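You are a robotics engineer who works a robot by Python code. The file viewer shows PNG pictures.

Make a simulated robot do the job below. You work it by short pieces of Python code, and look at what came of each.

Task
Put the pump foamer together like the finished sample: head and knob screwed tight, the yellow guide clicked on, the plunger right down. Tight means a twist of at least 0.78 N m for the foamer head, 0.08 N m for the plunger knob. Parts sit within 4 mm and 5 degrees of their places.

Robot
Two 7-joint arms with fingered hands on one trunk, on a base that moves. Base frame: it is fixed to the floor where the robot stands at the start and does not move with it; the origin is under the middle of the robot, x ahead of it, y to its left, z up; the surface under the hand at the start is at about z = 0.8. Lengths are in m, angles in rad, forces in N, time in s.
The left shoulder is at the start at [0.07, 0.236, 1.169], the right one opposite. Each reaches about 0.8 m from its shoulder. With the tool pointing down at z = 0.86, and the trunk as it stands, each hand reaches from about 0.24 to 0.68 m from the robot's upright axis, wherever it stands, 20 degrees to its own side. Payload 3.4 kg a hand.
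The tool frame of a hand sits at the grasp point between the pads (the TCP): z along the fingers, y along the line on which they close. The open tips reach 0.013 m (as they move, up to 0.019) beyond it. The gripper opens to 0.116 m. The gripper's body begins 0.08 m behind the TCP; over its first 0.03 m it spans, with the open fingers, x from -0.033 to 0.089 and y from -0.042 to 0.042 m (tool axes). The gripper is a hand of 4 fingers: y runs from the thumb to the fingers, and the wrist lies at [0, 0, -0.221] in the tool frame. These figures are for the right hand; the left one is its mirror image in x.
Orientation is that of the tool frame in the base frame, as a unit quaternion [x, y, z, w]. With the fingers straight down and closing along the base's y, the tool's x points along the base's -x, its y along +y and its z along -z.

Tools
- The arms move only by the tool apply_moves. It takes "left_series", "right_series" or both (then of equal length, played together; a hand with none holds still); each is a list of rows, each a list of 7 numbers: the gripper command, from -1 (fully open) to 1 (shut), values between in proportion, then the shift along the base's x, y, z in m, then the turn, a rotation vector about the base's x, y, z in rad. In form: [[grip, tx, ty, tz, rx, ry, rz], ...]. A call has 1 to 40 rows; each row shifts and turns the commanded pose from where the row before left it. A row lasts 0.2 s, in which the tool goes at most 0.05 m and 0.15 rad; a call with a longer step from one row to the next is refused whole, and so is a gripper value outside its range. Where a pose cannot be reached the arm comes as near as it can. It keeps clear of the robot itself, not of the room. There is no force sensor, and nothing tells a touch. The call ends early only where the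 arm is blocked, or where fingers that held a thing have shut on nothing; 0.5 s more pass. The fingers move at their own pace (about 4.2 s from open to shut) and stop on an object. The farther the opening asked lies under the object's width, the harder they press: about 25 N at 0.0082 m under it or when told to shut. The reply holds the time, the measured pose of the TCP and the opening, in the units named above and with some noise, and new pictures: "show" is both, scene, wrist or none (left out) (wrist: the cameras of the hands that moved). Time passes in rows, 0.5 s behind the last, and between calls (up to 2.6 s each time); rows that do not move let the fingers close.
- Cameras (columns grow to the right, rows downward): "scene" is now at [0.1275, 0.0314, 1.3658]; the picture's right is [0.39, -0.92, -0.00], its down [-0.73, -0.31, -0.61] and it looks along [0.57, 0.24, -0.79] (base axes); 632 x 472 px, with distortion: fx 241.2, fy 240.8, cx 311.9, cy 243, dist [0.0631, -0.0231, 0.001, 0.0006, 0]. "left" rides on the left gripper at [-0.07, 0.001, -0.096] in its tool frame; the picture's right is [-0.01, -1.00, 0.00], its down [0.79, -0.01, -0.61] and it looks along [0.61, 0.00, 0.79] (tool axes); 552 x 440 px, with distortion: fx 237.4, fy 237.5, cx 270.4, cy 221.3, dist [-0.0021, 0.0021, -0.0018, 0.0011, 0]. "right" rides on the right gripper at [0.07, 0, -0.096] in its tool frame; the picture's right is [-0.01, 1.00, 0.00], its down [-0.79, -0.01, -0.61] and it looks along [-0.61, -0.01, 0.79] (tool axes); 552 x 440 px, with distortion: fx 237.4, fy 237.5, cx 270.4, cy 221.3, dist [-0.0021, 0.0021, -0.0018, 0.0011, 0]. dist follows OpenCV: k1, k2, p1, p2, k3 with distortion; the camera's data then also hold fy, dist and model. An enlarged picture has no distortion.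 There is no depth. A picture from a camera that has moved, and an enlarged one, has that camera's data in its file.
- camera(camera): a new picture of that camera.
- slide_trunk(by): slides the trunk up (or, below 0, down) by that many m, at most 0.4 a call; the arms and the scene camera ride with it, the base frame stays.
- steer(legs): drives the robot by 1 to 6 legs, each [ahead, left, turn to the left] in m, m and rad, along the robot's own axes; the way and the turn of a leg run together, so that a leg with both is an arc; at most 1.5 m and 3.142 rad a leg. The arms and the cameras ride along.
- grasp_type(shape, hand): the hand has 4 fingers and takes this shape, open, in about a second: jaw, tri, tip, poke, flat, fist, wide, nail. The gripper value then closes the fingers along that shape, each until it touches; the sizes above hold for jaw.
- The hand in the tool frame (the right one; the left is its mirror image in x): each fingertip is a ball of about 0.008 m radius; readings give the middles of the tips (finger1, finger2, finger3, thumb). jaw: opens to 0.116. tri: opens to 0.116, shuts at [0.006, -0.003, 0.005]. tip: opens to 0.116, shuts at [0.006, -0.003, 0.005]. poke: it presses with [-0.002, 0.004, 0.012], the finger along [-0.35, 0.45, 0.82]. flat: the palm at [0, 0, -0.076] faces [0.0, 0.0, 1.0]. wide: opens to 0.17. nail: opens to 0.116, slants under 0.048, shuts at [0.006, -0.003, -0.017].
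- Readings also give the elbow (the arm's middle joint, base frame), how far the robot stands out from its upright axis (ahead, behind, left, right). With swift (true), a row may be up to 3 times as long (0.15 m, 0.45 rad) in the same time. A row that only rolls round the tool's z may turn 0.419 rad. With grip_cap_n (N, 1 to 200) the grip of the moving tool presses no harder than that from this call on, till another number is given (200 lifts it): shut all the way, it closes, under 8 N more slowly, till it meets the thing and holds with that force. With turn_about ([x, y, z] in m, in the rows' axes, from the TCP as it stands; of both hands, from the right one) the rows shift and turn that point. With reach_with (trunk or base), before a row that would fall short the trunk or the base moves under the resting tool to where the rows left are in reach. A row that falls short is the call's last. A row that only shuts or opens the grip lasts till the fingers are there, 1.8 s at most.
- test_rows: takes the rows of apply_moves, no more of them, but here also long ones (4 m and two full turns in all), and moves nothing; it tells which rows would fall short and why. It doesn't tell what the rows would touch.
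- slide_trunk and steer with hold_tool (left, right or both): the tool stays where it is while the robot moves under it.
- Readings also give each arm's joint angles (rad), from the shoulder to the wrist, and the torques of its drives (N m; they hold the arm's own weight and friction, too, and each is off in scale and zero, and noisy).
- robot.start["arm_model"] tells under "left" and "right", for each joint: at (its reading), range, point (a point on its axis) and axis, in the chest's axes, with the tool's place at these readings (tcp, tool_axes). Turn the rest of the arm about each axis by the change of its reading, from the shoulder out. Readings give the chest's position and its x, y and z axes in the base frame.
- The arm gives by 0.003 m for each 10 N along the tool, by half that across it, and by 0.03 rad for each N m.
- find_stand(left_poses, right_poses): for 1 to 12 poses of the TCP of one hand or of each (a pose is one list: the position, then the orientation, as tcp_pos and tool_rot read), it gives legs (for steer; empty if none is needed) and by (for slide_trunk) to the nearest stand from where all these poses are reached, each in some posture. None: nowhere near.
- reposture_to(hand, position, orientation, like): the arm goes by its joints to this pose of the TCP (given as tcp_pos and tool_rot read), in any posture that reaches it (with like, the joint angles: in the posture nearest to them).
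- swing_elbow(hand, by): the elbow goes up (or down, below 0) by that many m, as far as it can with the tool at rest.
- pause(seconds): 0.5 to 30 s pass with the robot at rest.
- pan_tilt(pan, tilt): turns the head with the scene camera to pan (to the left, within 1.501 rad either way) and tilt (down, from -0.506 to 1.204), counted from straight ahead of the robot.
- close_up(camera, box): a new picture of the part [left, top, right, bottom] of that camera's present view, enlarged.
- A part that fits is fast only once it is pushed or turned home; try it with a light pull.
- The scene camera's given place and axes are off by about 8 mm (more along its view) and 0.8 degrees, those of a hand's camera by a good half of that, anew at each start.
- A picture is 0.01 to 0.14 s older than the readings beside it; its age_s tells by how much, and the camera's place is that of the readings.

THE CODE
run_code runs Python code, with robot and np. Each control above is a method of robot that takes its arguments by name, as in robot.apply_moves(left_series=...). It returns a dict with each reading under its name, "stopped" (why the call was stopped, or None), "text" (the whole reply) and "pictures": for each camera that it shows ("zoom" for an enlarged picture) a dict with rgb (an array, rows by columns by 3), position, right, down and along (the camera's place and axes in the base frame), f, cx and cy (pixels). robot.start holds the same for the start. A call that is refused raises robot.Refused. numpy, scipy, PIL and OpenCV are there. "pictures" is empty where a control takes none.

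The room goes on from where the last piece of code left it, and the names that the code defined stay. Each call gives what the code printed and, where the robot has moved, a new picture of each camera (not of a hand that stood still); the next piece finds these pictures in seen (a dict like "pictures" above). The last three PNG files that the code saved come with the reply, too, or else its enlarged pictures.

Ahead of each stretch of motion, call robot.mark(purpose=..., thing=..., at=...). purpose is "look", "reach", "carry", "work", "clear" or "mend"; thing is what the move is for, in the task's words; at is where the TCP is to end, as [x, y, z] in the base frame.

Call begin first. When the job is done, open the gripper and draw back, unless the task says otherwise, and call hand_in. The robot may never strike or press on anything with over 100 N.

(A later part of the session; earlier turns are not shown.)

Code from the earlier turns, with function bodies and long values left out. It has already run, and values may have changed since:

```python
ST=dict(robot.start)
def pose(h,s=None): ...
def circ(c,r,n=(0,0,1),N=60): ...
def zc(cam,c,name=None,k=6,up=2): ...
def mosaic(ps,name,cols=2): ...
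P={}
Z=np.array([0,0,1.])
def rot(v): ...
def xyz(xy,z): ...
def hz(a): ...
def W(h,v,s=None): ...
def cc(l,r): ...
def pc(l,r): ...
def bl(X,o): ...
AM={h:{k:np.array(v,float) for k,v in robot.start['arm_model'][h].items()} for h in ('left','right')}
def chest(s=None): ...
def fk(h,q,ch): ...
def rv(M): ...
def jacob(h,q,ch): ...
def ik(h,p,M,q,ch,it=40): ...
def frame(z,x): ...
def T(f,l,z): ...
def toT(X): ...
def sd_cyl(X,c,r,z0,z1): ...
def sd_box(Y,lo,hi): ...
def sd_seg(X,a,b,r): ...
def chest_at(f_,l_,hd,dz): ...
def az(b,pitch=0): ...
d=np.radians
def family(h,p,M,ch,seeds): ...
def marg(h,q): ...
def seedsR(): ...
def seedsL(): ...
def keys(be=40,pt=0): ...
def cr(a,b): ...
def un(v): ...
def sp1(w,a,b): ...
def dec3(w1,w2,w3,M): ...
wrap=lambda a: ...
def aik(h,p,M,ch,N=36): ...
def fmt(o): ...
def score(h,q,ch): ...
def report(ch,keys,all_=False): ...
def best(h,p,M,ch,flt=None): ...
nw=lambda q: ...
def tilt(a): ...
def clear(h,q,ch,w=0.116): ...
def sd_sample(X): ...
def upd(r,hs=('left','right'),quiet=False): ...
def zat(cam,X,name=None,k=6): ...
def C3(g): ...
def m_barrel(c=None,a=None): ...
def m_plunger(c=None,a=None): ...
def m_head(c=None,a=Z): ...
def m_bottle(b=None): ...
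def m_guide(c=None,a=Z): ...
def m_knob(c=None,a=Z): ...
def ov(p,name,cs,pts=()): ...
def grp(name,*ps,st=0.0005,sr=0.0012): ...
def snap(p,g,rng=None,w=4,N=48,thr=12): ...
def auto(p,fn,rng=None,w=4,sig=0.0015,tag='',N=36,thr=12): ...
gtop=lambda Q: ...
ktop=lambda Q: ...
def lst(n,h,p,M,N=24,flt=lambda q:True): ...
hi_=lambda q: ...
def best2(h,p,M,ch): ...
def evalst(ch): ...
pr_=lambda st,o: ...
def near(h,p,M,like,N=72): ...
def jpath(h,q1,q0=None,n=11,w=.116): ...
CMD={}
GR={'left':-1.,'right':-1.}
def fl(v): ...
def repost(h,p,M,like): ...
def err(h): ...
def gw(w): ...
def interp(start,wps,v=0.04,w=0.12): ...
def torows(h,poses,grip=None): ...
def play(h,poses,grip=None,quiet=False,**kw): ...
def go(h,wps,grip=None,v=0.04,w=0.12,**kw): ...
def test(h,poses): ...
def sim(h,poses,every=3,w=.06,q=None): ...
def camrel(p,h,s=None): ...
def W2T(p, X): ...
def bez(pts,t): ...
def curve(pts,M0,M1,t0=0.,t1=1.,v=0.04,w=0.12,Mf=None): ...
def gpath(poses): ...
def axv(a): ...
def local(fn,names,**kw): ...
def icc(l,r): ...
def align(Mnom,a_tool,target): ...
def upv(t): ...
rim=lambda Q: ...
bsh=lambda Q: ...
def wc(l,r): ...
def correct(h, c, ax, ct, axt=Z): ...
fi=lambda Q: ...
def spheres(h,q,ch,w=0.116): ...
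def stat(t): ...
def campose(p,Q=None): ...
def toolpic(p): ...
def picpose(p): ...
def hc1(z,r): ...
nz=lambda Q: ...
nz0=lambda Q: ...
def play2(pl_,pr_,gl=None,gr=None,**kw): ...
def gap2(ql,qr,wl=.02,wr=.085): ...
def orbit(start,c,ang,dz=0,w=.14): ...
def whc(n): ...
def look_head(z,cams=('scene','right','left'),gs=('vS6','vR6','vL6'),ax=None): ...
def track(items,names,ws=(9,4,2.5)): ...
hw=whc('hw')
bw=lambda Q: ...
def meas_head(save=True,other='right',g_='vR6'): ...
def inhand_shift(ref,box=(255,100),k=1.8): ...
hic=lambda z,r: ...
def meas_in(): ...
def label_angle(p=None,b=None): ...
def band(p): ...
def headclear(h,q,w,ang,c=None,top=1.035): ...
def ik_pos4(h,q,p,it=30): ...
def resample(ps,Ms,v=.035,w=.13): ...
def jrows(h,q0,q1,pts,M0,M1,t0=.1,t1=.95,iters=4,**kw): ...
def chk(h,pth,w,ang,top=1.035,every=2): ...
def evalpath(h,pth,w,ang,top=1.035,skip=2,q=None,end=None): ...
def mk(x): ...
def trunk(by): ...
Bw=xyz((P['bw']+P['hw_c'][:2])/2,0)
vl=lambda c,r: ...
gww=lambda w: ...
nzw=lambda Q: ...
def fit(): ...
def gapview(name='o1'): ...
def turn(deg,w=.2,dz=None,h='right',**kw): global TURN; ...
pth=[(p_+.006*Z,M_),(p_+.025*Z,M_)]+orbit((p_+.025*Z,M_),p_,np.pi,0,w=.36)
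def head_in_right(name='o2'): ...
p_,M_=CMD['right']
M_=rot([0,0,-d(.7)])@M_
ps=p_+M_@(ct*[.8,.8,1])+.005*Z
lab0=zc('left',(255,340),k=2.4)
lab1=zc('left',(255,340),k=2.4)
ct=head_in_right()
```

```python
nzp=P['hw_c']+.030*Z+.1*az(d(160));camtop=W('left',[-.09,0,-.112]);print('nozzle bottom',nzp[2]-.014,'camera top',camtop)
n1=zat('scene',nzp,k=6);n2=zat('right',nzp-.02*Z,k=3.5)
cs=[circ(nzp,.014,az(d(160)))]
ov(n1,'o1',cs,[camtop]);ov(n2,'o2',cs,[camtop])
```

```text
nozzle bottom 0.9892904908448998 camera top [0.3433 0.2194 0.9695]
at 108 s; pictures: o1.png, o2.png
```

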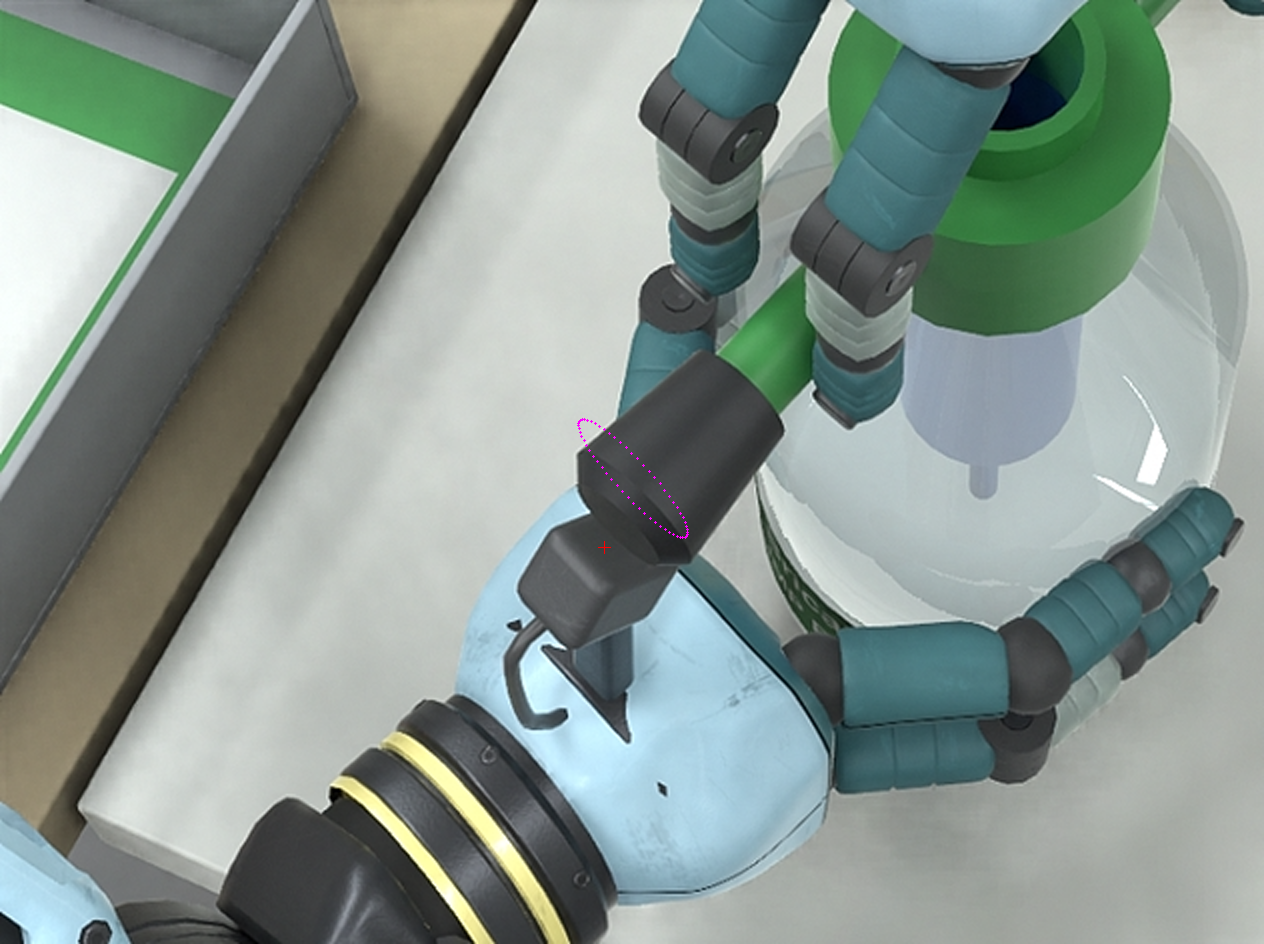

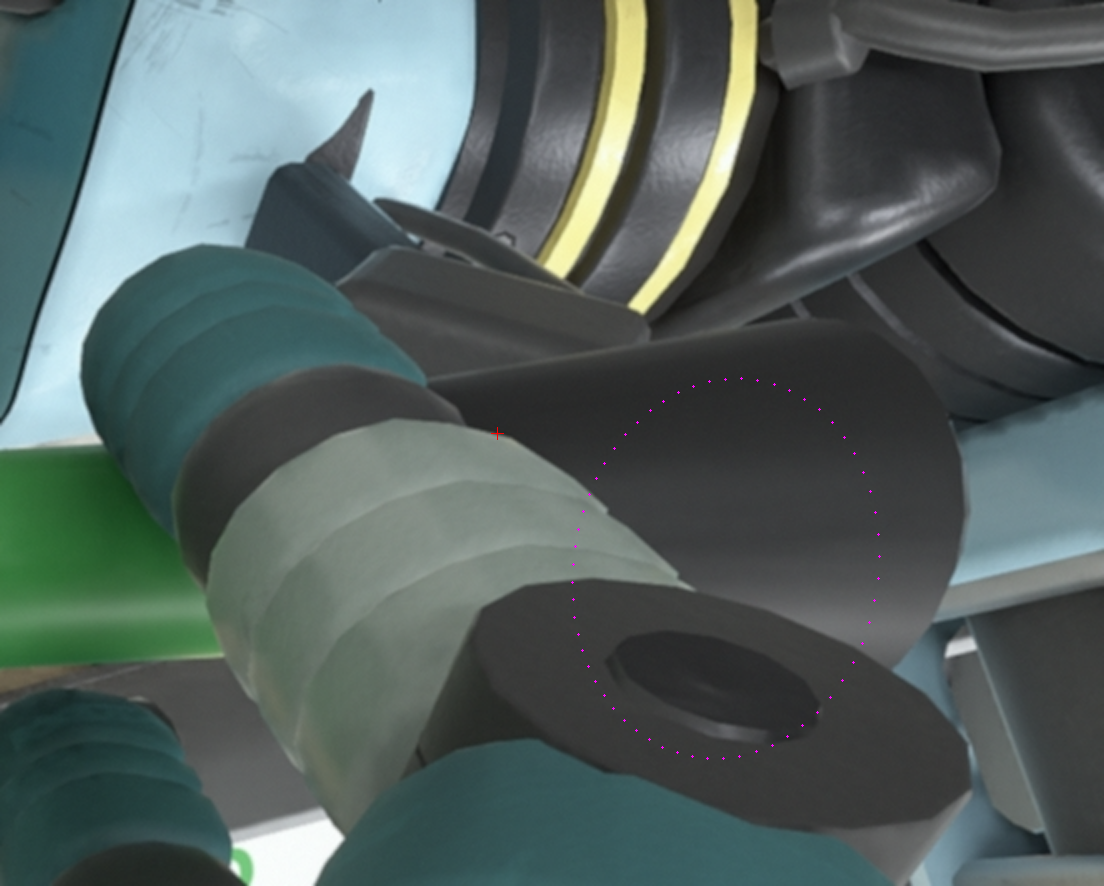

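```python
for a in (4,4,3,3,3,3,3,3):
    turn(a,w=.04,dz=0)
    if ST['right_joint torques'][6]>1.02: break
print(ST['right_fingertips'],ST['left_fingertips']);err('left')
lab1=zc('left',(255,340),k=2.4);mosaic([lab0,lab1],'o1');ct=head_in_right();n1=zat('scene',Bw+.95*Z,'o3',k=4.5)
```

```text
! right joints allow a turn about the tool's z of [1.222, -4.887]
turn 428 q7 1.861 tau [12.4, 3.05, 4.41, -1.52, 0.3, 0.54, 0.68] lag [-0.0026  0.003   0.0198] dp [-0.0014  0.001  -0.0026] left tau [4.36, 5.01, 1.95, 2.1, 0.45, -1.05, 0.26]
! right joints allow a turn about the tool's z of [1.047, -4.887]
turn 432 q7 1.925 tau [12.15, 3.62, 4.34, -1.6, 0.37, 0.36, 0.94] lag [0.   0.   0.03] dp [-0.0018  0.0011 -0.0027] left tau [3.85, 4.96, 2.19, 2.3, 0.68, -1.27, 0.22]
! right joints allow a turn about the tool's z of [1.047, -4.887]
turn 435 q7 1.963 tau [11.92, 3.96, 4.62, -2.14, 0.39, 0.34, 1.19] lag [-0.0052  0.0036  0.0411] dp [-0.0018  0.0007 -0.0028] left tau [4.53, 4.67, 3.1, 2.44, 0.49, -1.6, 0.24]
[[0.0189, 0.0583, 0.0051], [-0.0187, 0.0564, 0.0056], [-0.0195, -0.058, 0.0054], [0.0193, -0.0583, 0.0051]] [[-0.0197, 0.059, 0.0048], [0.0194, 0.058, 0.0052], [0.0196, -0.0599, 0.0048], [-0.0192, -0.0595, 0.0031]]
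  err left [-0.0011 -0.0007 -0.0013] [ 0.0059  0.0032 -0.0318] chest z 1.3084
o1 tile 552 443
0.47 [0.4467 0.2063 0.9728] [ 0.0017 -0.      0.0047]
at 111 s; pictures: scene, right, o1.png, o2.png, o3.png
```

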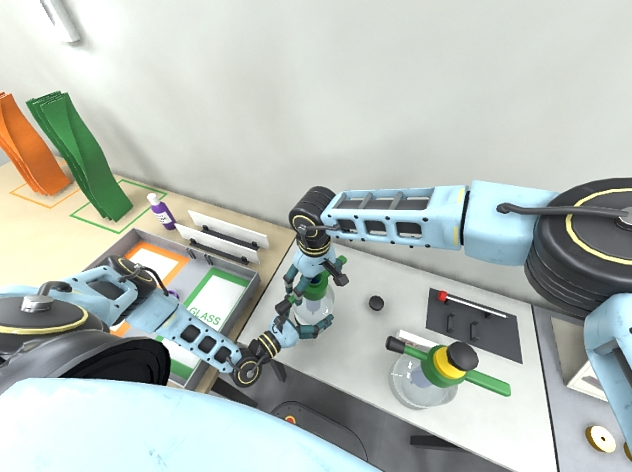

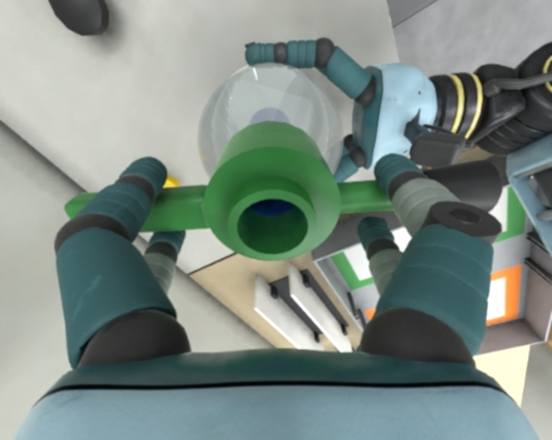

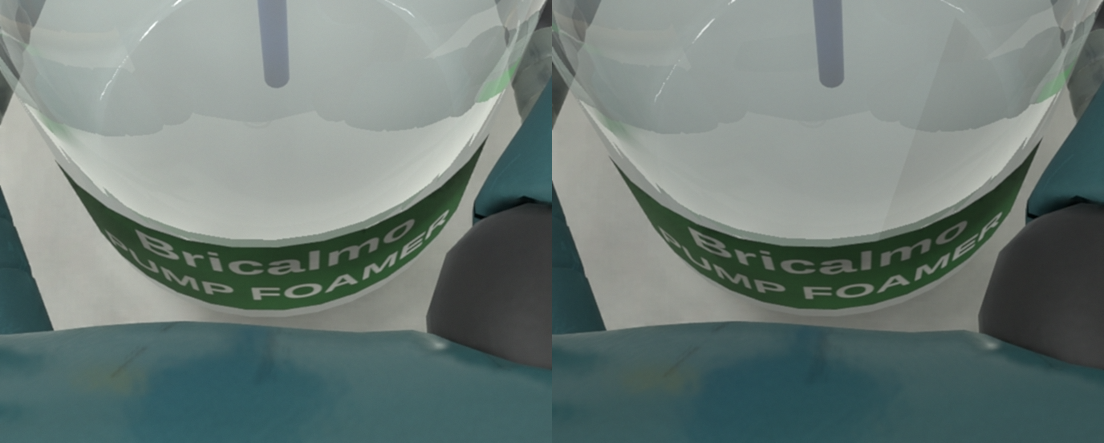

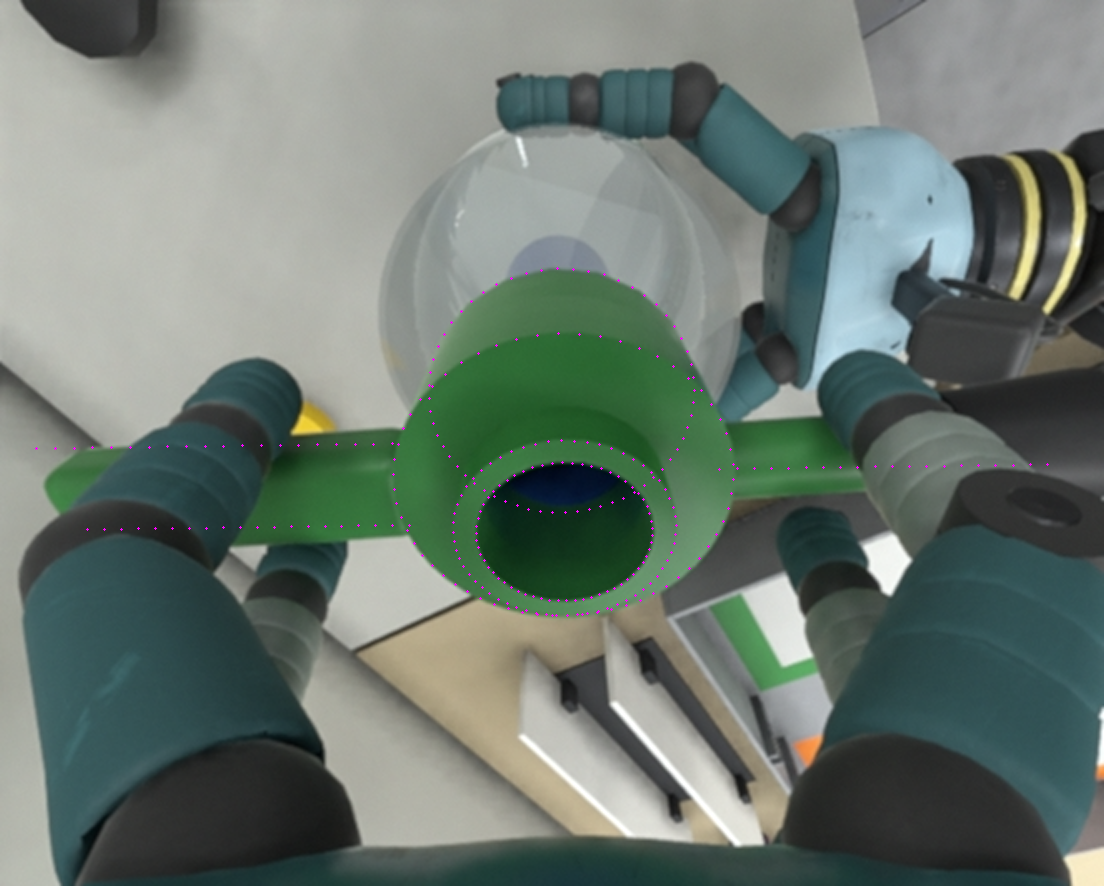

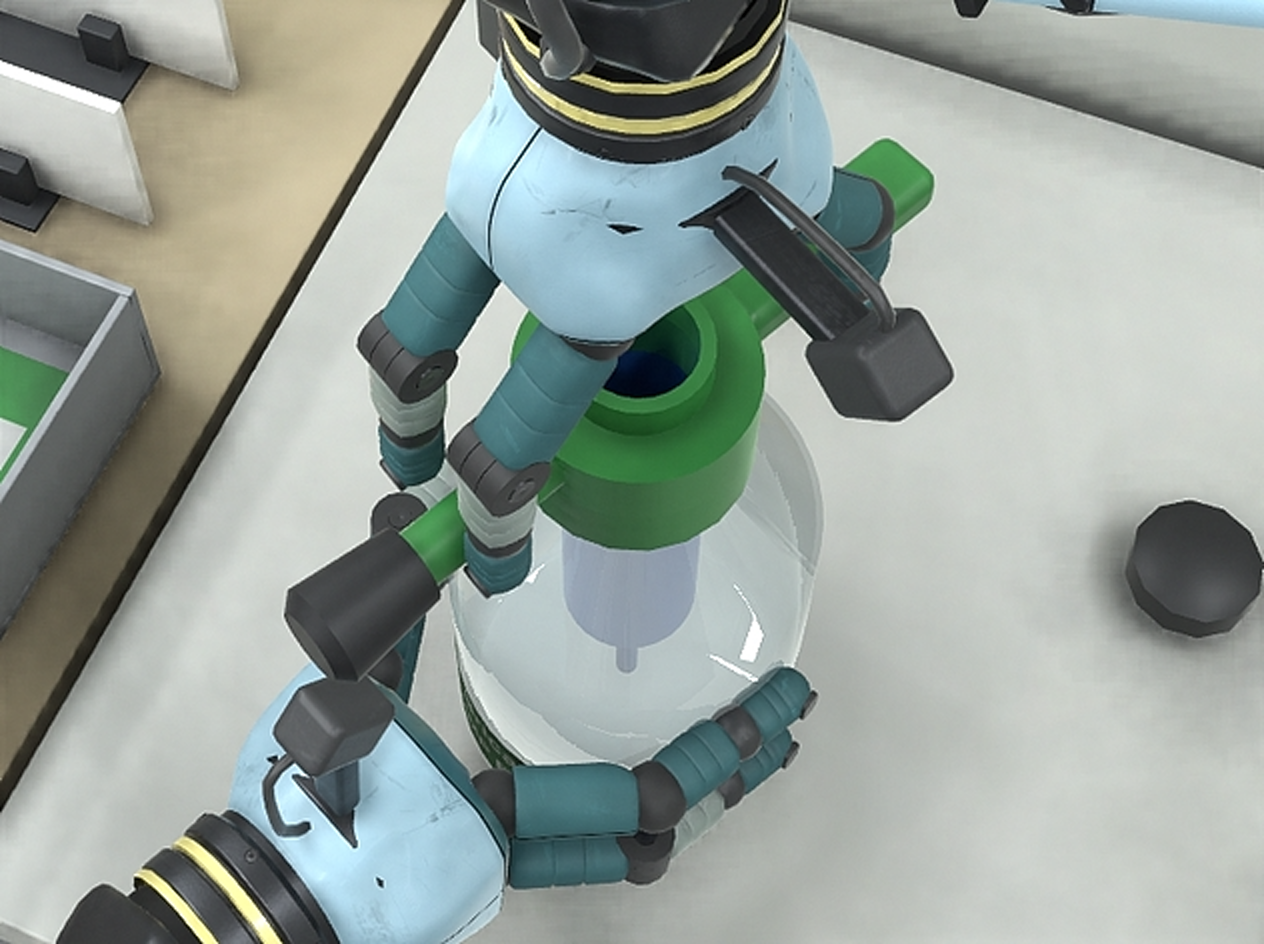

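```python
import inspect
print(ST.keys())
print(pose('right'), pose('left'))
print(CMD, GR)
```

```text
dict_keys(['stopped', 'text', 'time_s', 'left_tcp_pos', 'left_tool_rot', 'left_width', 'left_shape', 'left_fingertips', 'left_joint angles', 'left_joint torques', 'left_elbow', 'right_tcp_pos', 'right_tool_rot', 'right_width', 'right_shape', 'right_fingertips', 'right_joint angles', 'right_joint torques', 'right_elbow', 'trunk travel left (down, up)', 'robot x, y, heading', 'stands out', 'chest position', 'chest axes', 'head pan, tilt', 'pictures', 'arm_model', "right joints allow a turn about the tool's z of", "left joints allow a turn about the tool's z of"])
(array([0.4467, 0.2103, 1.006 ]), array([[-0.2262, -0.9741, -0.0035],
       [-0.9741,  0.2262, -0.0053],
       [ 0.0059,  0.0022, -1.    ]])) (array([0.4457, 0.209 , 0.8696]), array([[-0.0895,  0.1274,  0.9878],
       [ 0.017 ,  0.9918, -0.1264],
       [-0.9958,  0.0055, -0.0909]]))
{'left': (array([0.4468, 0.2097, 0.8709]), array([[-0.0868,  0.0958,  0.9916],
       [ 0.0083,  0.9954, -0.0954],
       [-0.9962, -0.    , -0.0872]])), 'right': (array([0.4485, 0.2096, 1.0088]), array([[-0.2661, -0.964 ,  0.    ],
       [-0.964 ,  0.2661,  0.    ],
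       [ 0.    ,  0.    , -1.    ]]))} {'left': -0.11764705882352944, 'right': -0.7241379310344829}
at 111 s; pictures: none, as the robot has not moved
```

```python
r=robot.camera(camera='scene')
from PIL import Image
Image.fromarray(r['pictures']['scene']['rgb']).resize((1264,944)).save('s.png')
print({k:np.round(v,4) for k,v in P.items()})
```

```text
{'scene_t': array([ 0.0042,  0.0009, -0.0063]), 'scene_r': array([ 0.0037,  0.0047, -0.0068]), 'left_t': array([0.0085, 0.0002, 0.0017]), 'left_r': array([0.0007, 0.0045, 0.0002]), 'right_t': array([-0.0012,  0.003 , -0.0046]), 'right_r': array([-0.0002,  0.0048,  0.0061]), 'rt': np.float64(0.0076), 'zt': np.float64(0.8007), 'tc': array([0.2582, 0.329 ]), 'ta': np.float64(0.2914), 'tw': np.float64(0.7683), 'td': np.float64(0.433), 'l_w1': array([ 0.6256, -0.4621,  0.8172]), 'l_w2': array([ 0.6487, -0.5386,  0.8172]), 'l_card': array([ 0.7054, -0.3955,  0.8133]), 'l_matBR': array([ 0.8242, -0.2564,  0.8028]), 'l_g1': array([0.3475, 0.5513, 0.8059]), 'l_gL': array([0.2297, 0.479 , 0.8058]), 'h0': array([0.4095, 0.3239]), 'h_top': np.float64(0.0524), 'h_cap': np.float64(0.0401), 'h_ri': np.float64(0.0159), 'h_ro': np.float64(0.02), 'h_R': np.float64(0.033), 'b0': array([0.4512, 0.2098]), 'b_h': np.float64(0.1898), 'b_rm': np.float64(0.025), 'b_R': np.float64(0.0552), 'b_sh': np.float64(0.1298), 's0': array([ 0.4652, -0.0904]), 's_hb': np.float64(0.1727), 's_gt': np.float64(0.2293), 'g_R': np.float64(0.0251), 'g_h': np.float64(0.0137), 'g_ri': np.float64(0.0061), 's_dip': np.float64(0.0122), 'g0': array([0.6208, 0.2728]), 'g_top': np.float64(0.0133), 'k0': array([0.5906, 0.0777]), 'k_a': np.float64(-0.0), 'k_R': np.float64(0.0219), 'k_top': np.float64(0.0271), 'k_h': np.float64(0.0129), 's_kt': np.float64(0.2752), 's_ka':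 np.float64(-0.0), 'c0': array([ 0.6624, -0.0832,  0.8339]), 'c_a': np.float64(-1.2807), 'c_Rf': np.float64(0.0259), 'c_ri': np.float64(0.0154), 'c_R': np.float64(0.0205), 'c_L': np.float64(0.1809), 'c_Lb': np.float64(0.1181), 'c_rd': np.float64(0.0033), 'c_ft': np.float64(0.0029), 'p0': array([ 0.7276, -0.0563,  0.8339]), 'p_a': np.float64(-1.278), 'p_r0': np.float64(0.0128), 'p_R': np.float64(0.0149), 'p_h': np.float64(0.0141), 'p_rr': np.float64(0.0042), 'p_Ls': np.float64(0.1701), 'p_L': np.float64(0.1776), 'p_rt': np.float64(0.003), 's_kb': np.float64(0.248), 'k_rh': np.float64(0.0097), 'vR1_t': array([0.0011, 0.0007, 0.0001]), 'vR1_r': array([ 0.0016, -0.0001, -0.0018]), 'vS1_t': array([-0.0001,  0.    ,  0.    ]), 'vS1_r': array([ 0.0001,  0.0002, -0.0001]), 'vL1_t': array([-0.    , -0.0001,  0.0006]), 'vL1_r': array([0.0037, 0.0006, 0.0007]), 'vR2_t': array([-0.0004, -0.0005, -0.0005]), 'vR2_r': array([-0.0011,  0.0012,  0.0011]), 'vR3_t': array([-0.0006, -0.0008,  0.    ]), 'vR3_r': array([ 0.0005, -0.    , -0.0015]), 'vR0_t': array([ 0.0009,  0.0009, -0.0002]), 'vR0_r': array([0.0005, 0.0017, 0.0013]), 'ic_a': array([ 0.8203, -0.    ]), 'ic_c': array([-0.0081, -0.    , -0.0067]), 'vS2_t': array([ 0.0001, -0.0001,  0.    ]), 'vS2_r': array([ 0.0001,  0.    , -0.0001]), 'vL2_t': array([-0.0003,  0.0004,  0.0002]), 'vL2_r': array([ 0.0012, -0.0014, -0.0007]), 'vR4_t': array([-0.0003,  0.0009, -0.0004]), 'vR4_r': array([-0.0011,  0.0001,  0.0011]), 'w1_c': array([0.4518, 0.2103, 1.1938]), 'w1_t': array([0.0188, 0.0576]), 'c_D': np.float64(0.1147), 'vR5_t': array([-0.0006, -0.    ,  0.0003]), 'vR5_r': array([-0.0008, -0.    ,  0.    ]), 'vS3_t': array([0.0001, 0.0001, 0.0002]), 'vS3_r': array([ 0.0001, -0.0003,  0.0002]), 'vL3_t': array([-0.0001,  0.0005, -0.0001]),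 'vL3_r': array([ 0.002 , -0.0003, -0.0001]), 'fl': array([0.4519, 0.211 , 0.9944]), 'left_b': array([-0.0022,  0.0005,  0.0006]), 'right_b': array([-0.0003, -0.0003,  0.0003]), 'vL4_t': array([ 0.0004, -0.0007, -0.0014]), 'vL4_r': array([-0.0008,  0.0002,  0.0001]), 'h1': array([0.4851, 0.3391]), 'vL5_t': array([-0.0012, -0.0009,  0.0007]), 'vL5_r': array([ 0.0011, -0.001 , -0.0007]), 'h1_a': np.float64(0.288), 'n_z': np.float64(0.032), 'n_r': np.float64(0.0114), 'n_L': np.float64(0.108), 'h0_a': np.float64(0.288), 'vS6_t': array([ 0.0002,  0.0001, -0.0001]), 'vS6_r': array([ 0.0003, -0.0002, -0.    ]), 'vR6_t': array([ 0.0006, -0.0008, -0.    ]), 'vR6_r': array([ 0.0001, -0.0006, -0.0005]), 'vL6_t': array([0.0009, 0.0003, 0.0004]), 'vL6_r': array([-0.0002, -0.0008,  0.0001]), 'w2_c': array([0.4518, 0.2127, 1.0093]), 'w2_t': array([-0.0114, -0.0202]), 'h_in': np.float64(0.021), 'hw_c': array([0.4467, 0.2063, 0.9728]), 'hw_t': array([-0.0027, -0.0001]), 'bw': array([0.4467, 0.2079]), 'hi_c': array([-0.0674, -0.    ,  0.0335]), 'vR7_t': array([0., 0., 0.]), 'vR7_r': array([0., 0., 0.]), 'hw_a': np.float64(0.7555)}
at 111 s; pictures: s.png
```

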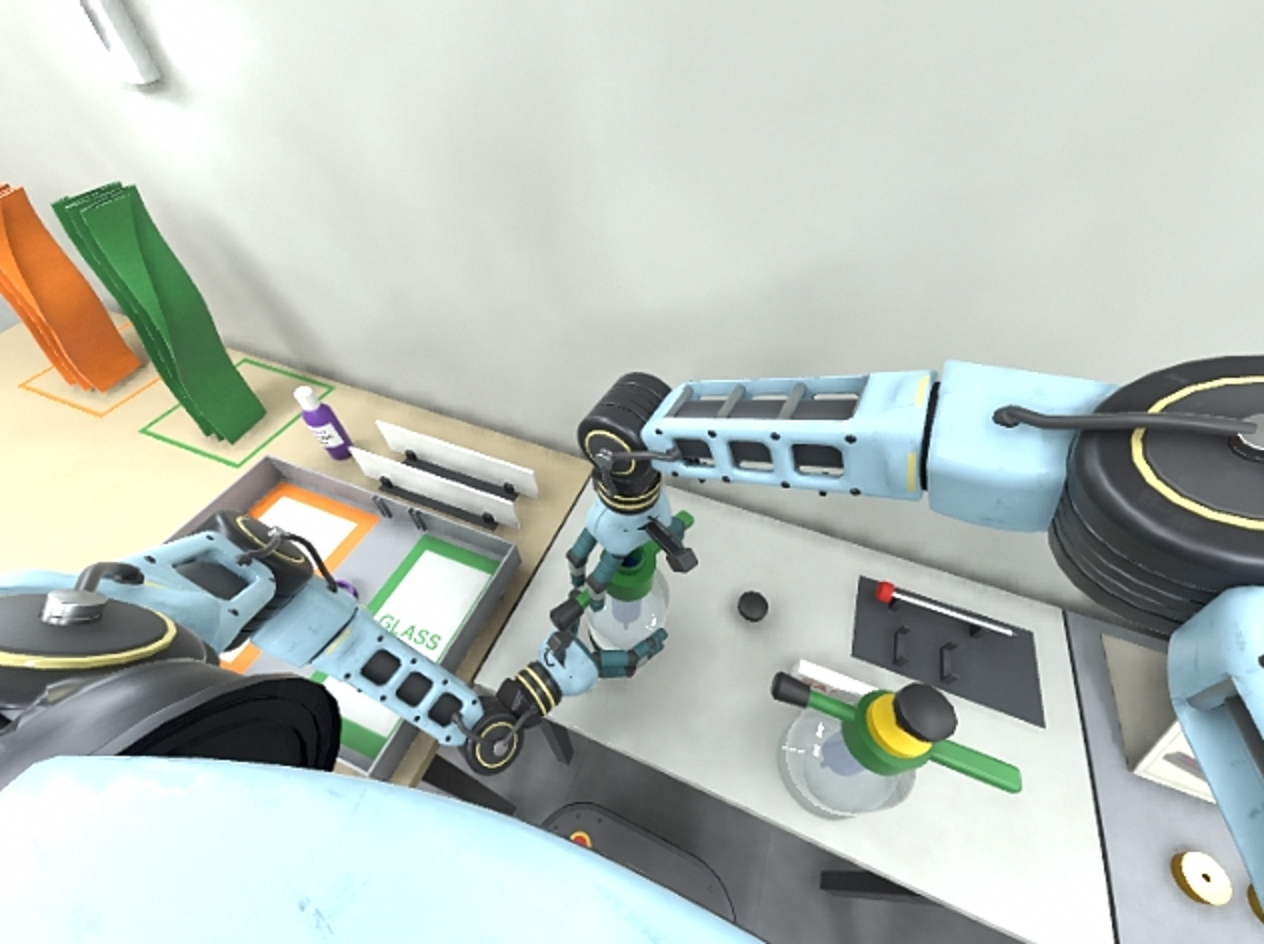

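```python
print(AM['right']['range'],AM['right']['d4'][[0,-1]],AM['left']['range'])
c0,C0=chest();print(toT(c0),ST['stands out'],ST['robot x, y, heading'],ST['trunk travel left (down, up)'])
for h in('left','right'):
    q=np.array(ST[h+'_joint angles']);print(h,q,np.round(toT(fk(h,q,chest())[2]),3))
G=xyz(P['g0'],.814);K=xyz(P['k0'],.826);print(toT(G),toT(K),toT(P['p0']),toT(Bw))
for cz in(1.15,1.19,1.23):
    ch=(np.r_[c0[:2],cz],C0)
    for n,X in(('G',G),('K',K)):
        for h in('right','left'):
            best_=[]
            for a in range(-180,180,30):
                fam=aik(h,X,frame(-Z,az(d(a))),ch,24)
                if fam:
                    q=max(fam,key=lambda q:score(h,q,ch));best_.append((round(score(h,q,ch),3),a,np.round(q,2)))
            print(cz,n,h,max(best_,key=lambda t:t[0]) if best_ else None)
```

```text
[[-1.1519  2.9671]
 [-0.4014  2.5656]
 [-2.5656  2.5656]
 [ 0.0349  2.5133]
 [-2.8623  2.8623]
 [-2.0071  2.0071]
 [-3.002   3.002 ]] [0.5798 0.2115] [[-1.1519  2.9671]
 [-0.4014  2.5656]
 [-2.5656  2.5656]
 [ 0.0349  2.5133]
 [-2.8623  2.8623]
 [-2.0071  2.0071]
 [-3.002   3.002 ]]
[ 0.102  -0.0475  1.3084] [0.462, 0.263, 0.487, 0.298] [0.1131, -0.0159, 0.271] [-0.816, 0.124]
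left [ 0.579  0.785 -1.993  1.663 -1.396 -1.253 -2.349] [[0.173 0.121 1.308]
 [0.174 0.188 1.308]
 [0.207 0.245 1.259]
 [0.284 0.36  1.124]
 [0.291 0.31  1.036]
 [0.283 0.163 0.891]
 [0.333 0.141 0.886]]
right [ 1.758 -0.237 -2.012  1.335 -1.257  1.157  1.963] [[ 0.167 -0.218  1.309]
 [ 0.166 -0.285  1.309]
 [ 0.244 -0.267  1.324]
 [ 0.425 -0.2    1.345]
 [ 0.463 -0.112  1.314]
 [ 0.487  0.076  1.23 ]
 [ 0.487  0.075  1.175]]
[0.6727 0.0852 0.814 ] [ 0.5883 -0.0932  0.826 ] [ 0.6816 -0.2606  0.8339] [0.4878 0.0725 0.    ]
1.15 G right None
1.15 G left (np.float64(0.089), -180, array([ 1.17,  0.38, -1.25,  1.11,  1.16, -1.55,  2.26]))
1.15 K right (np.float64(0.034), -180, array([ 1.94,  0.04, -2.43,  1.42,  2.2 , -0.88, -0.61]))
1.15 K left (np.float64(0.098), -180, array([ 1.3 ,  0.06, -1.53,  1.19, -1.83,  1.5 , -0.42]))
1.19 G right None
1.19 G left (np.float64(0.068), -180, array([ 0.79,  0.07, -0.47,  1.02,  0.38, -1.73,  1.95]))
1.19 K right (np.float64(0.036), -180, array([ 1.82,  0.03, -2.42,  1.36,  2.11, -0.85, -0.58]))
1.19 K left (np.float64(0.092), -180, array([ 1.07,  0.01, -1.3 ,  1.12,  1.  , -1.57,  2.62]))
1.23 G right None
1.23 G left (np.float64(0.038), -180, array([ 0.72, -0.21,  0.04,  0.9 , -0.19, -1.63,  1.69]))
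1.23 K right (np.float64(0.04), -180, array([ 1.69,  0.02, -2.4 ,  1.27,  2.03, -0.84, -0.57]))
1.23 K left (np.float64(0.066), -180, array([ 0.86, -0.08, -1.06,  1.01,  0.69, -1.59,  2.48]))
at 111 s; pictures: none, as the robot has not moved
```

```python
HA=d(-27);Bw=np.array([.447,.208,0])
_chest=chest;CH=[None]
def chest(s=None):
    c,C=_chest(s)
    return (np.r_[c[:2],CH[0]],C) if CH[0] else (c,C)
pa=hz(P['p_a']);pg=P['p0']+.142*pa;print(toT(pg))
def sc2(h,q,w=.02,top=1.03,hc_=True):
    o=clear(h,q,chest(),w);lo,hi=AM[h]['range'].T
    return min(o['sample'],o['room'],o['body'],o['table']+.01,np.minimum(q-lo,hi-q).min()*.4)
for cz in(1.19,1.23,1.27):
    CH[0]=cz
    for tl in(0,10,20,30):
        fam=[q for q in aik('right',pg,frame(tilt(d(tl)),pa),chest(),48) if q[5]>0 and q[4]<0]
        if fam:
            q=max(fam,key=lambda q:sc2('right',q));print(cz,'pick',tl,np.round(q,2),fmt(clear('right',q,chest(),.03)))
    for a in(20,30,40,50,60,75):
      for br in(1,-1):
        s=''
        for z in(1.18,1.06):
            fam=[q for q in aik('right',Bw+z*Z,frame(az(d(a)),Z),chest(),72) if q[5]*br>0 and (br<0 or q[4]<0)]
            if fam:
                q=max(fam,key=lambda q:sc2('right',q));s+=' | %.3f %s'%(sc2('right',q),np.round(q,2))
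        print(cz,a,br,s)
CH[0]=None
```

```text
[ 0.6823 -0.4026  0.8339]
1.19 pick 0 [ 1.31  0.66 -1.57  0.88 -1.63  1.32  0.2 ] sam 0.093 tab 0.092 roo 0.051 bot 0.393 bod 0.207
1.19 pick 10 [ 1.33  0.84 -1.63  1.18 -1.7   1.12  0.36] sam 0.105 tab 0.090 roo 0.059 bot 0.386 bod 0.226
1.19 pick 20 [ 0.77  0.85 -0.84  1.39 -2.18  1.22  0.36] sam 0.074 tab 0.086 roo 0.069 bot 0.381 bod 0.216
1.19 pick 30 [ 0.74  0.99 -0.95  1.54 -2.24  0.97  0.51] sam 0.073 tab 0.078 roo 0.069 bot 0.376 bod 0.232
1.19 20 1  | -0.004 [ 2.5  -0.18 -1.9   2.24 -2.47  1.57  0.85] | -0.004 [ 2.08 -0.39 -2.16  2.13 -2.76  1.82  0.93]
1.19 20 -1  | -0.004 [ 2.5  -0.18 -1.9   2.24  0.67 -1.57 -2.29] | -0.004 [ 2.08 -0.39 -2.16  2.13  0.39 -1.82 -2.21]
1.19 30 1  | 0.013 [ 2.46 -0.05 -1.97  2.34 -2.7   1.45  0.84] | 0.002 [ 2.25 -0.4  -2.25  2.23 -2.85  1.67  1.11]
1.19 30 -1  | 0.013 [ 2.46 -0.05 -1.97  2.34  0.44 -1.45 -2.3 ] | 0.013 [ 2.18 -0.35 -2.24  2.23  0.23 -1.69 -2.11]
1.19 40 1 
1.19 40 -1  | 0.036 [ 2.37  0.13 -2.03  2.4   0.17 -1.3  -2.36] | 0.036 [ 2.22 -0.27 -2.34  2.28 -0.   -1.57 -2.05]
1.19 50 1  | -0.029 [-0.28 -0.09 -0.73  2.3  -2.82  0.64 -2.08]
1.19 50 -1  | 0.039 [ 2.57  0.11 -2.23  2.42 -0.09 -1.1  -2.04] | 0.036 [ 2.31 -0.27 -2.47  2.3  -0.23 -1.47 -1.88]
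1.19 60 1  | 0.016 [ 0.34  0.04 -0.73  2.38 -2.71  1.   -1.55] | 0.012 [ 0.08  0.24 -0.79  2.26 -2.64  0.57 -1.77]
1.19 60 -1  | 0.052 [ 2.67  0.07 -2.4   2.38 -0.44 -1.03 -1.72] | 0.012 [ 0.14  0.3  -0.83  2.26  0.44 -0.54  1.49]
1.19 75 1  | 0.035 [ 1.29  0.68 -1.35  2.25 -2.61  0.27 -0.69] | -0.012 [-0.16 -0.38 -0.36  2.14 -2.2   1.28 -2.62]
1.19 75 -1  | 0.068 [ 2.39  0.38 -2.35  2.25 -1.01 -0.71 -1.64] | -0.012 [-0.16 -0.38 -0.36  2.14  0.94 -1.28  0.52]
1.23 pick 0 [ 1.21  0.59 -1.48  0.75 -1.7   1.28  0.14] sam 0.094 tab 0.092 roo 0.051 bot 0.393 bod 0.195
1.23 pick 10 [ 1.2   0.78 -1.54  1.09 -1.76  1.07  0.32] sam 0.105 tab 0.090 roo 0.059 bot 0.386 bod 0.217
1.23 pick 20 [ 0.7   0.79 -0.81  1.3  -2.24  1.15  0.32] sam 0.072 tab 0.086 roo 0.069 bot 0.381 bod 0.203
1.23 pick 30 [ 0.66  0.92 -0.92  1.45 -2.3   0.91  0.48] sam 0.072 tab 0.078 roo 0.069 bot 0.376 bod 0.220
1.23 20 1  | -0.004 [ 2.5  -0.31 -1.99  2.23 -2.48  1.6   0.99]
1.23 20 -1  | -0.004 [ 2.5  -0.31 -1.99  2.23  0.66 -1.6  -2.15] | -0.004 [ 1.83 -0.36 -2.24  2.06  0.19 -1.88 -2.3 ]
1.23 30 1  | 0.013 [ 2.46 -0.19 -2.07  2.32 -2.74  1.51  0.99]
1.23 30 -1  | 0.013 [ 2.46 -0.19 -2.07  2.32  0.4  -1.51 -2.15] | 0.013 [ 1.94 -0.32 -2.32  2.15  0.06 -1.75 -2.21]
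1.23 40 1  | -0.033 [-0.6  -0.29 -0.72  2.2  -2.77  0.44 -2.5 ]
1.23 40 -1  | 0.036 [ 2.43 -0.06 -2.17  2.38  0.12 -1.38 -2.14] | 0.036 [ 2.03 -0.29 -2.42  2.2  -0.1  -1.63 -2.09]
1.23 50 1  | -0.005 [-0.26  0.03 -0.74  2.21 -2.78  0.48 -2.05]
1.23 50 -1  | 0.046 [ 2.48 -0.   -2.3   2.4  -0.16 -1.24 -2.  ] | 0.036 [ 1.97 -0.1  -2.47  2.21 -0.42 -1.45 -2.15]
1.23 60 1  | 0.023 [ 0.26  0.14 -0.77  2.36 -2.71  0.84 -1.58] | 0.012 [-0.07  0.17 -0.72  2.18 -2.43  0.52 -2.12]
1.23 60 -1  | 0.059 [ 2.46  0.09 -2.4   2.36 -0.48 -1.1  -1.88] | 0.012 [ 0.1   0.34 -0.87  2.18  0.47 -0.4   1.43]
1.23 75 1  | 0.035 [ 1.18  0.68 -1.38  2.24 -2.77  0.22 -0.66] | -0.006 [-0.23 -0.39 -0.32  2.07 -2.15  1.26 -2.78]
1.23 75 -1  | 0.068 [ 2.26  0.36 -2.37  2.24 -1.03 -0.77 -1.74] | -0.006 [-0.23 -0.39 -0.32  2.07  1.   -1.26  0.37]
1.27 pick 0 [ 1.16  0.47 -1.51  0.53 -1.65  1.19  0.04] sam 0.098 tab 0.092 roo 0.051 bot 0.393 bod 0.178
1.27 pick 10 [ 1.17  0.71 -1.62  0.96 -1.7   0.97  0.28] sam 0.111 tab 0.090 roo 0.059 bot 0.386 bod 0.206
1.27 pick 20 [ 0.65  0.71 -0.77  1.19 -2.3   1.07  0.26] sam 0.071 tab 0.086 roo 0.069 bot 0.381 bod 0.188
1.27 pick 30 [ 0.7   0.88 -1.06  1.34 -2.3   0.78  0.51] sam 0.076 tab 0.078 roo 0.069 bot 0.376 bod 0.214
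1.27 20 1  | -0.004 [ 2.33 -0.38 -2.07  2.19 -2.58  1.7   1.01]
1.27 20 -1  | -0.004 [ 2.33 -0.38 -2.07  2.19  0.56 -1.7  -2.13] | 0.012 [ 1.66 -0.36 -2.32  1.96  0.05 -1.9  -2.34]
1.27 30 1  | 0.013 [ 2.43 -0.34 -2.16  2.29 -2.76  1.57  1.13] | -0.029 [-0.7  -0.34 -0.73  2.05 -2.69  0.14 -2.69]
1.27 30 -1  | 0.013 [ 2.43 -0.34 -2.16  2.29  0.38 -1.57 -2.01] | 0.025 [ 1.76 -0.32 -2.4   2.05 -0.06 -1.78 -2.25]
1.27 40 1  | 0.002 [-0.49 -0.14 -0.71  2.1  -2.79  0.28 -2.32]
1.27 40 -1  | 0.036 [ 2.39 -0.22 -2.26  2.34  0.09 -1.48 -2.01] | 0.045 [ 1.75 -0.17 -2.44  2.1  -0.32 -1.62 -2.28]
1.27 50 1  | -0.044 [-0.35 -0.29 -0.73  2.36 -2.86  0.83 -2.22] | 0.018 [-0.22  0.12 -0.76  2.12 -2.76  0.33 -2.01]
1.27 50 -1  | 0.062 [ 2.37 -0.11 -2.37  2.36 -0.21 -1.35 -1.98] | 0.033 [ 1.76 -0.04 -2.48  2.12 -0.56 -1.43 -2.26]
1.27 60 1  | 0.030 [ 0.25  0.28 -0.84  2.32 -2.76  0.66 -1.49] | 0.012 [-0.37 -0.18 -0.49  2.09 -2.17  0.76 -2.78]
1.27 60 -1  | 0.075 [ 2.19  0.17 -2.37  2.32 -0.56 -1.1  -2.1 ] | 0.012 [ 0.15  0.42 -0.96  2.09  0.36 -0.23  1.58]
1.27 75 1  | 0.040 [ 0.96  0.66 -1.31  2.2  -2.61  0.19 -1.  ] | -0.002 [-0.24 -0.33 -0.3   1.97 -2.06  1.21 -2.89]
1.27 75 -1  | 0.068 [ 2.12  0.34 -2.39  2.2  -1.07 -0.81 -1.83] | -0.002 [-0.24 -0.33 -0.3   1.97  1.09 -1.21  0.25]
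at 111 s; pictures: none, as the robot has not moved
```

```python
CH[0]=None
def show_f(n,h,p,M,flt,w=.02,N=72,thr=.02):
    for q in aik(h,p,M,chest(),N):
        if flt(q) and sc2(h,q,w)>thr: print(n,np.round(q,2),'elb',np.round(toT(fk(h,q,chest())[2][3]),2),fmt(clear(h,q,chest(),w)),'foam %.3f'%headclear(h,q,w,HA,top=1.14))
for tl in(10,20):show_f('pick%d'%tl,'right',pg,frame(tilt(d(tl)),pa),lambda q:q[5]>0 and q[4]<0,N=18)
for a in(35,45,55):
    for z in(1.18,1.10,1.06):show_f('ins%d %.2f'%(a,z),'right',Bw+z*Z,frame(az(d(a)),Z),lambda q:q[5]<0 and q[0]>1,N=48)
show_f('knob','right',K,frame(-Z,az(d(-90))),lambda q:q[5]>0 and q[4]<0,.06,N=24)
```

```text
bot 0.136 bod 0.024 foam 0.017
ins35 1.18 [ 2.01 -0.15 -2.24  2.26 -0.03 -1.64 -2.31] elb [ 0.42 -0.23  1.41] sam 0.151 tab 0.313 roo 0.279 bot 0.136 bod 0.024 foam 0.017
ins35 1.18 [ 1.91 -0.07 -2.21  2.26 -0.1  -1.63 -2.42] elb [ 0.43 -0.25  1.38] sam 0.145 tab 0.313 roo 0.279 bot 0.136 bod 0.024 foam 0.017
ins35 1.18 [ 1.81 -0.   -2.17  2.26 -0.17 -1.61 -2.53] elb [ 0.44 -0.27  1.36] sam 0.136 tab 0.313 roo 0.279 bot 0.136 bod 0.024 foam 0.017
ins35 1.18 [ 1.71  0.07 -2.12  2.26 -0.24 -1.59 -2.64] elb [ 0.44 -0.28  1.33] sam 0.127 tab 0.313 roo 0.279 bot 0.136 bod 0.024 foam 0.017
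ins35 1.18 [ 1.6   0.13 -2.06  2.26 -0.31 -1.56 -2.75] elb [ 0.44 -0.3   1.3 ] sam 0.114 tab 0.313 roo 0.279 bot 0.136 bod 0.024 foam 0.017
ins35 1.18 [ 1.49  0.18 -2.    2.26 -0.37 -1.52 -2.86] elb [ 0.44 -0.31  1.27] sam 0.102 tab 0.313 roo 0.273 bot 0.136 bod 0.024 foam 0.017
ins35 1.10 [ 1.84 -0.34 -2.45  2.09 -0.1  -1.72 -2.16] elb [ 0.42 -0.18  1.35] sam 0.098 tab 0.233 roo 0.270 bot 0.071 bod 0.034 foam 0.006
ins35 1.10 [ 1.76 -0.25 -2.42  2.09 -0.19 -1.71 -2.27] elb [ 0.43 -0.2   1.34] sam 0.098 tab 0.233 roo 0.270 bot 0.071 bod 0.034 foam 0.006
ins35 1.10 [ 1.68 -0.16 -2.38  2.09 -0.27 -1.68 -2.38] elb [ 0.43 -0.23  1.32] sam 0.091 tab 0.233 roo 0.270 bot 0.071 bod 0.034 foam 0.006
ins35 1.10 [ 1.6  -0.08 -2.33  2.09 -0.36 -1.65 -2.48] elb [ 0.44 -0.25  1.3 ] sam 0.079 tab 0.233 roo 0.270 bot 0.071 bod 0.034 foam 0.006
ins35 1.10 [ 1.51  0.   -2.28  2.09 -0.44 -1.61 -2.58] elb [ 0.44 -0.27  1.27] sam 0.067 tab 0.233 roo 0.270 bot 0.071 bod 0.033 foam 0.006
ins35 1.10 [ 1.42  0.08 -2.22  2.09 -0.51 -1.56 -2.67] elb [ 0.43 -0.29  1.25] sam 0.056 tab 0.233 roo 0.270 bot 0.071 bod 0.033 foam 0.006
ins35 1.10 [ 1.32  0.14 -2.15  2.09 -0.58 -1.5  -2.77] elb [ 0.43 -0.31  1.23] sam 0.044 tab 0.233 roo 0.258 bot 0.071 bod 0.033 foam 0.006
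ins35 1.10 [ 1.22  0.21 -2.07  2.09 -0.65 -1.44 -2.85] elb [ 0.42 -0.32  1.2 ] sam 0.032 tab 0.233 roo 0.239 bot 0.071 bod 0.033 foam 0.006
ins35 1.10 [ 1.11  0.26 -1.99  2.09 -0.71 -1.37 -2.94] elb [ 0.4  -0.33  1.18] sam 0.023 tab 0.233 roo 0.226 bot 0.071 bod 0.033 foam 0.006
ins35 1.06 [ 1.59 -0.23 -2.48  1.97 -0.31 -1.7  -2.31] elb [ 0.43 -0.21  1.29] sam 0.071 tab 0.193 roo 0.241 bot 0.050 bod 0.051 foam 0.002
ins35 1.06 [ 1.52 -0.14 -2.42  1.97 -0.4  -1.66 -2.41] elb [ 0.43 -0.23  1.27] sam 0.060 tab 0.193 roo 0.241 bot 0.050 bod 0.053 foam 0.002
ins35 1.06 [ 1.44 -0.06 -2.37  1.97 -0.48 -1.62 -2.5 ] elb [ 0.43 -0.25  1.25] sam 0.048 tab 0.193 roo 0.241 bot 0.050 bod 0.055 foam 0.002
ins35 1.06 [ 1.36  0.02 -2.3   1.97 -0.56 -1.57 -2.59] elb [ 0.43 -0.27  1.23] sam 0.034 tab 0.193 roo 0.241 bot 0.051 bod 0.056 foam 0.002
ins35 1.06 [ 1.27  0.1  -2.23  1.97 -0.64 -1.51 -2.68] elb [ 0.42 -0.29  1.21] sam 0.022 tab 0.193 roo 0.241 bot 0.051 bod 0.056 foam 0.002
ins45 1.18 [ 2.27 -0.27 -2.4   2.3  -0.11 -1.51 -1.97] elb [ 0.38 -0.2   1.46] sam 0.125 tab 0.313 roo 0.277 bot 0.136 bod 0.049 foam 0.017
ins45 1.18 [ 2.18 -0.18 -2.38  2.3  -0.17 -1.5  -2.08] elb [ 0.4  -0.22  1.44] sam 0.125 tab 0.313 roo 0.277 bot 0.136 bod 0.049 foam 0.017
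ins45 1.18 [ 2.1  -0.09 -2.35  2.3  -0.22 -1.47 -2.19] elb [ 0.41 -0.24  1.43] sam 0.125 tab 0.313 roo 0.277 bot 0.136 bod 0.049 foam 0.017
ins45 1.18 [ 2.01 -0.   -2.31  2.3  -0.27 -1.45 -2.31] elb [ 0.42 -0.27  1.41] sam 0.124 tab 0.313 roo 0.277 bot 0.136 bod 0.049 foam 0.017
ins45 1.18 [ 1.91  0.08 -2.26  2.3  -0.32 -1.41 -2.42] elb [ 0.43 -0.29  1.38] sam 0.120 tab 0.313 roo 0.277 bot 0.136 bod 0.049 foam 0.017
ins45 1.18 [ 1.81  0.15 -2.21  2.3  -0.37 -1.37 -2.52] elb [ 0.44 -0.31  1.36] sam 0.115 tab 0.313 roo 0.277 bot 0.136 bod 0.049 foam 0.017
ins45 1.18 [ 1.71  0.23 -2.15  2.3  -0.41 -1.33 -2.63] elb [ 0.44 -0.33  1.33] sam 0.109 tab 0.313 roo 0.277 bot 0.136 bod 0.049 foam 0.017
ins45 1.18 [ 1.6   0.29 -2.08  2.3  -0.45 -1.28 -2.74] elb [ 0.43 -0.34  1.3 ] sam 0.100 tab 0.313 roo 0.270 bot 0.136 bod 0.049 foam 0.017
ins45 1.18 [ 1.48  0.35 -2.    2.3  -0.48 -1.23 -2.85] elb [ 0.43 -0.36  1.27] sam 0.092 tab 0.313 roo 0.243 bot 0.136 bod 0.049 foam 0.017
ins45 1.10 [ 1.84 -0.2  -2.51  2.12 -0.36 -1.57 -2.17] elb [ 0.43 -0.22  1.36] sam 0.075 tab 0.233 roo 0.271 bot 0.071 bod 0.057 foam 0.006
ins45 1.10 [ 1.76 -0.1  -2.46  2.12 -0.43 -1.53 -2.28] elb [ 0.44 -0.24  1.34] sam 0.073 tab 0.233 roo 0.271 bot 0.071 bod 0.057 foam 0.006
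ins45 1.10 [ 1.69 -0.01 -2.41  2.12 -0.5  -1.48 -2.37] elb [ 0.44 -0.27  1.32] sam 0.065 tab 0.233 roo 0.271 bot 0.071 bod 0.057 foam 0.006
ins45 1.10 [ 1.6   0.07 -2.35  2.12 -0.56 -1.43 -2.47] elb [ 0.44 -0.29  1.3 ] sam 0.057 tab 0.233 roo 0.271 bot 0.071 bod 0.056 foam 0.006
ins45 1.10 [ 1.52  0.15 -2.29  2.12 -0.62 -1.37 -2.56] elb [ 0.44 -0.31  1.27] sam 0.049 tab 0.233 roo 0.271 bot 0.071 bod 0.056 foam 0.006
ins45 1.10 [ 1.42  0.23 -2.22  2.12 -0.67 -1.3  -2.65] elb [ 0.43 -0.33  1.25] sam 0.041 tab 0.233 roo 0.250 bot 0.071 bod 0.056 foam 0.006
ins45 1.10 [ 1.32  0.3  -2.14  2.12 -0.72 -1.23 -2.74] elb [ 0.42 -0.35  1.23] sam 0.031 tab 0.233 roo 0.228 bot 0.071 bod 0.056 foam 0.006
ins45 1.10 [ 1.21  0.36 -2.05  2.12 -0.76 -1.16 -2.82] elb [ 0.41 -0.36  1.2 ] sam 0.024 tab 0.233 roo 0.212 bot 0.071 bod 0.056 foam 0.006
ins45 1.06 [ 1.6  -0.09 -2.5   2.   -0.54 -1.52 -2.31] elb [ 0.44 -0.25  1.29] sam 0.046 tab 0.193 roo 0.242 bot 0.050 bod 0.072 foam 0.002
ins45 1.06 [ 1.53  0.   -2.44  2.   -0.61 -1.46 -2.4 ] elb [ 0.44 -0.27  1.28] sam 0.036 tab 0.193 roo 0.242 bot 0.050 bod 0.073 foam 0.002
ins45 1.06 [ 1.45  0.09 -2.37  2.   -0.68 -1.4  -2.48] elb [ 0.44 -0.29  1.26] sam 0.025 tab 0.193 roo 0.242 bot 0.050 bod 0.074 foam 0.002
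ins55 1.18 [ 2.25 -0.16 -2.49  2.29 -0.41 -1.39 -1.93] elb [ 0.39 -0.23  1.46] sam 0.097 tab 0.313 roo 0.276 bot 0.136 bod 0.079 foam 0.017
ins55 1.18 [ 2.17 -0.06 -2.46  2.29 -0.45 -1.34 -2.03] elb [ 0.4  -0.25  1.44] sam 0.097 tab 0.313 roo 0.276 bot 0.136 bod 0.079 foam 0.017
ins55 1.18 [ 2.09  0.04 -2.42  2.29 -0.49 -1.29 -2.14] elb [ 0.41 -0.28  1.43] sam 0.097 tab 0.313 roo 0.276 bot 0.136 bod 0.079 foam 0.017
ins55 1.18 [ 2.01  0.13 -2.37  2.29 -0.52 -1.23 -2.24] elb [ 0.42 -0.3   1.41] sam 0.097 tab 0.313 roo 0.276 bot 0.136 bod 0.079 foam 0.017
ins55 1.18 [ 1.92  0.21 -2.31  2.29 -0.55 -1.17 -2.35] elb [ 0.43 -0.33  1.38] sam 0.097 tab 0.313 roo 0.276 bot 0.136 bod 0.079 foam 0.017
ins55 1.18 [ 1.82  0.29 -2.24  2.29 -0.57 -1.11 -2.45] elb [ 0.43 -0.35  1.36] sam 0.095 tab 0.313 roo 0.276 bot 0.136 bod 0.079 foam 0.017
ins55 1.18 [ 1.72  0.37 -2.17  2.29 -0.59 -1.05 -2.56] elb [ 0.43 -0.37  1.33] sam 0.091 tab 0.313 roo 0.276 bot 0.136 bod 0.079 foam 0.017
ins55 1.18 [ 1.6   0.43 -2.08  2.29 -0.59 -0.99 -2.67] elb [ 0.42 -0.38  1.3 ] sam 0.087 tab 0.313 roo 0.250 bot 0.136 bod 0.079 foam 0.017
ins55 1.18 [ 1.48  0.49 -1.98  2.29 -0.59 -0.93 -2.79] elb [ 0.42 -0.39  1.27] sam 0.082 tab 0.313 roo 0.225 bot 0.136 bod 0.079 foam 0.017
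ins55 1.18 [ 1.35  0.53 -1.87  2.29 -0.58 -0.86 -2.91] elb [ 0.41 -0.4   1.24] sam 0.074 tab 0.313 roo 0.205 bot 0.136 bod 0.079 foam 0.017
ins55 1.10 [ 1.77  0.02 -2.5   2.11 -0.67 -1.33 -2.22] elb [ 0.44 -0.28  1.34] sam 0.046 tab 0.233 roo 0.272 bot 0.070 bod 0.085 foam 0.006
ins55 1.10 [ 1.7   0.11 -2.44  2.11 -0.72 -1.26 -2.31] elb [ 0.44 -0.3   1.32] sam 0.042 tab 0.233 roo 0.272 bot 0.070 bod 0.085 foam 0.006
ins55 1.10 [ 1.62  0.2  -2.37  2.11 -0.77 -1.19 -2.39] elb [ 0.44 -0.32  1.3 ] sam 0.038 tab 0.233 roo 0.272 bot 0.070 bod 0.085 foam 0.006
ins55 1.10 [ 1.53  0.28 -2.29  2.11 -0.81 -1.11 -2.48] elb [ 0.43 -0.35  1.28] sam 0.030 tab 0.233 roo 0.254 bot 0.070 bod 0.085 foam 0.006
ins55 1.10 [ 1.43  0.36 -2.2   2.11 -0.84 -1.03 -2.56] elb [ 0.42 -0.36  1.26] sam 0.024 tab 0.233 roo 0.230 bot 0.070 bod 0.085 foam 0.006
knob [ 1.4  -0.01 -2.33  1.01 -1.27  0.84  0.96] elb [ 0.43 -0.27  1.24] sam 0.048 tab 0.084 roo 0.138 bot 0.077 bod 0.141 foam 0.068
knob [ 1.3   0.07 -2.11  1.01 -1.52  0.96  0.98] elb [ 0.43 -0.28  1.22] sam 0.034 tab 0.084 roo 0.138 bot 0.077 bod 0.141 foam 0.068
at 111 s; pictures: none, as the robot has not moved
```

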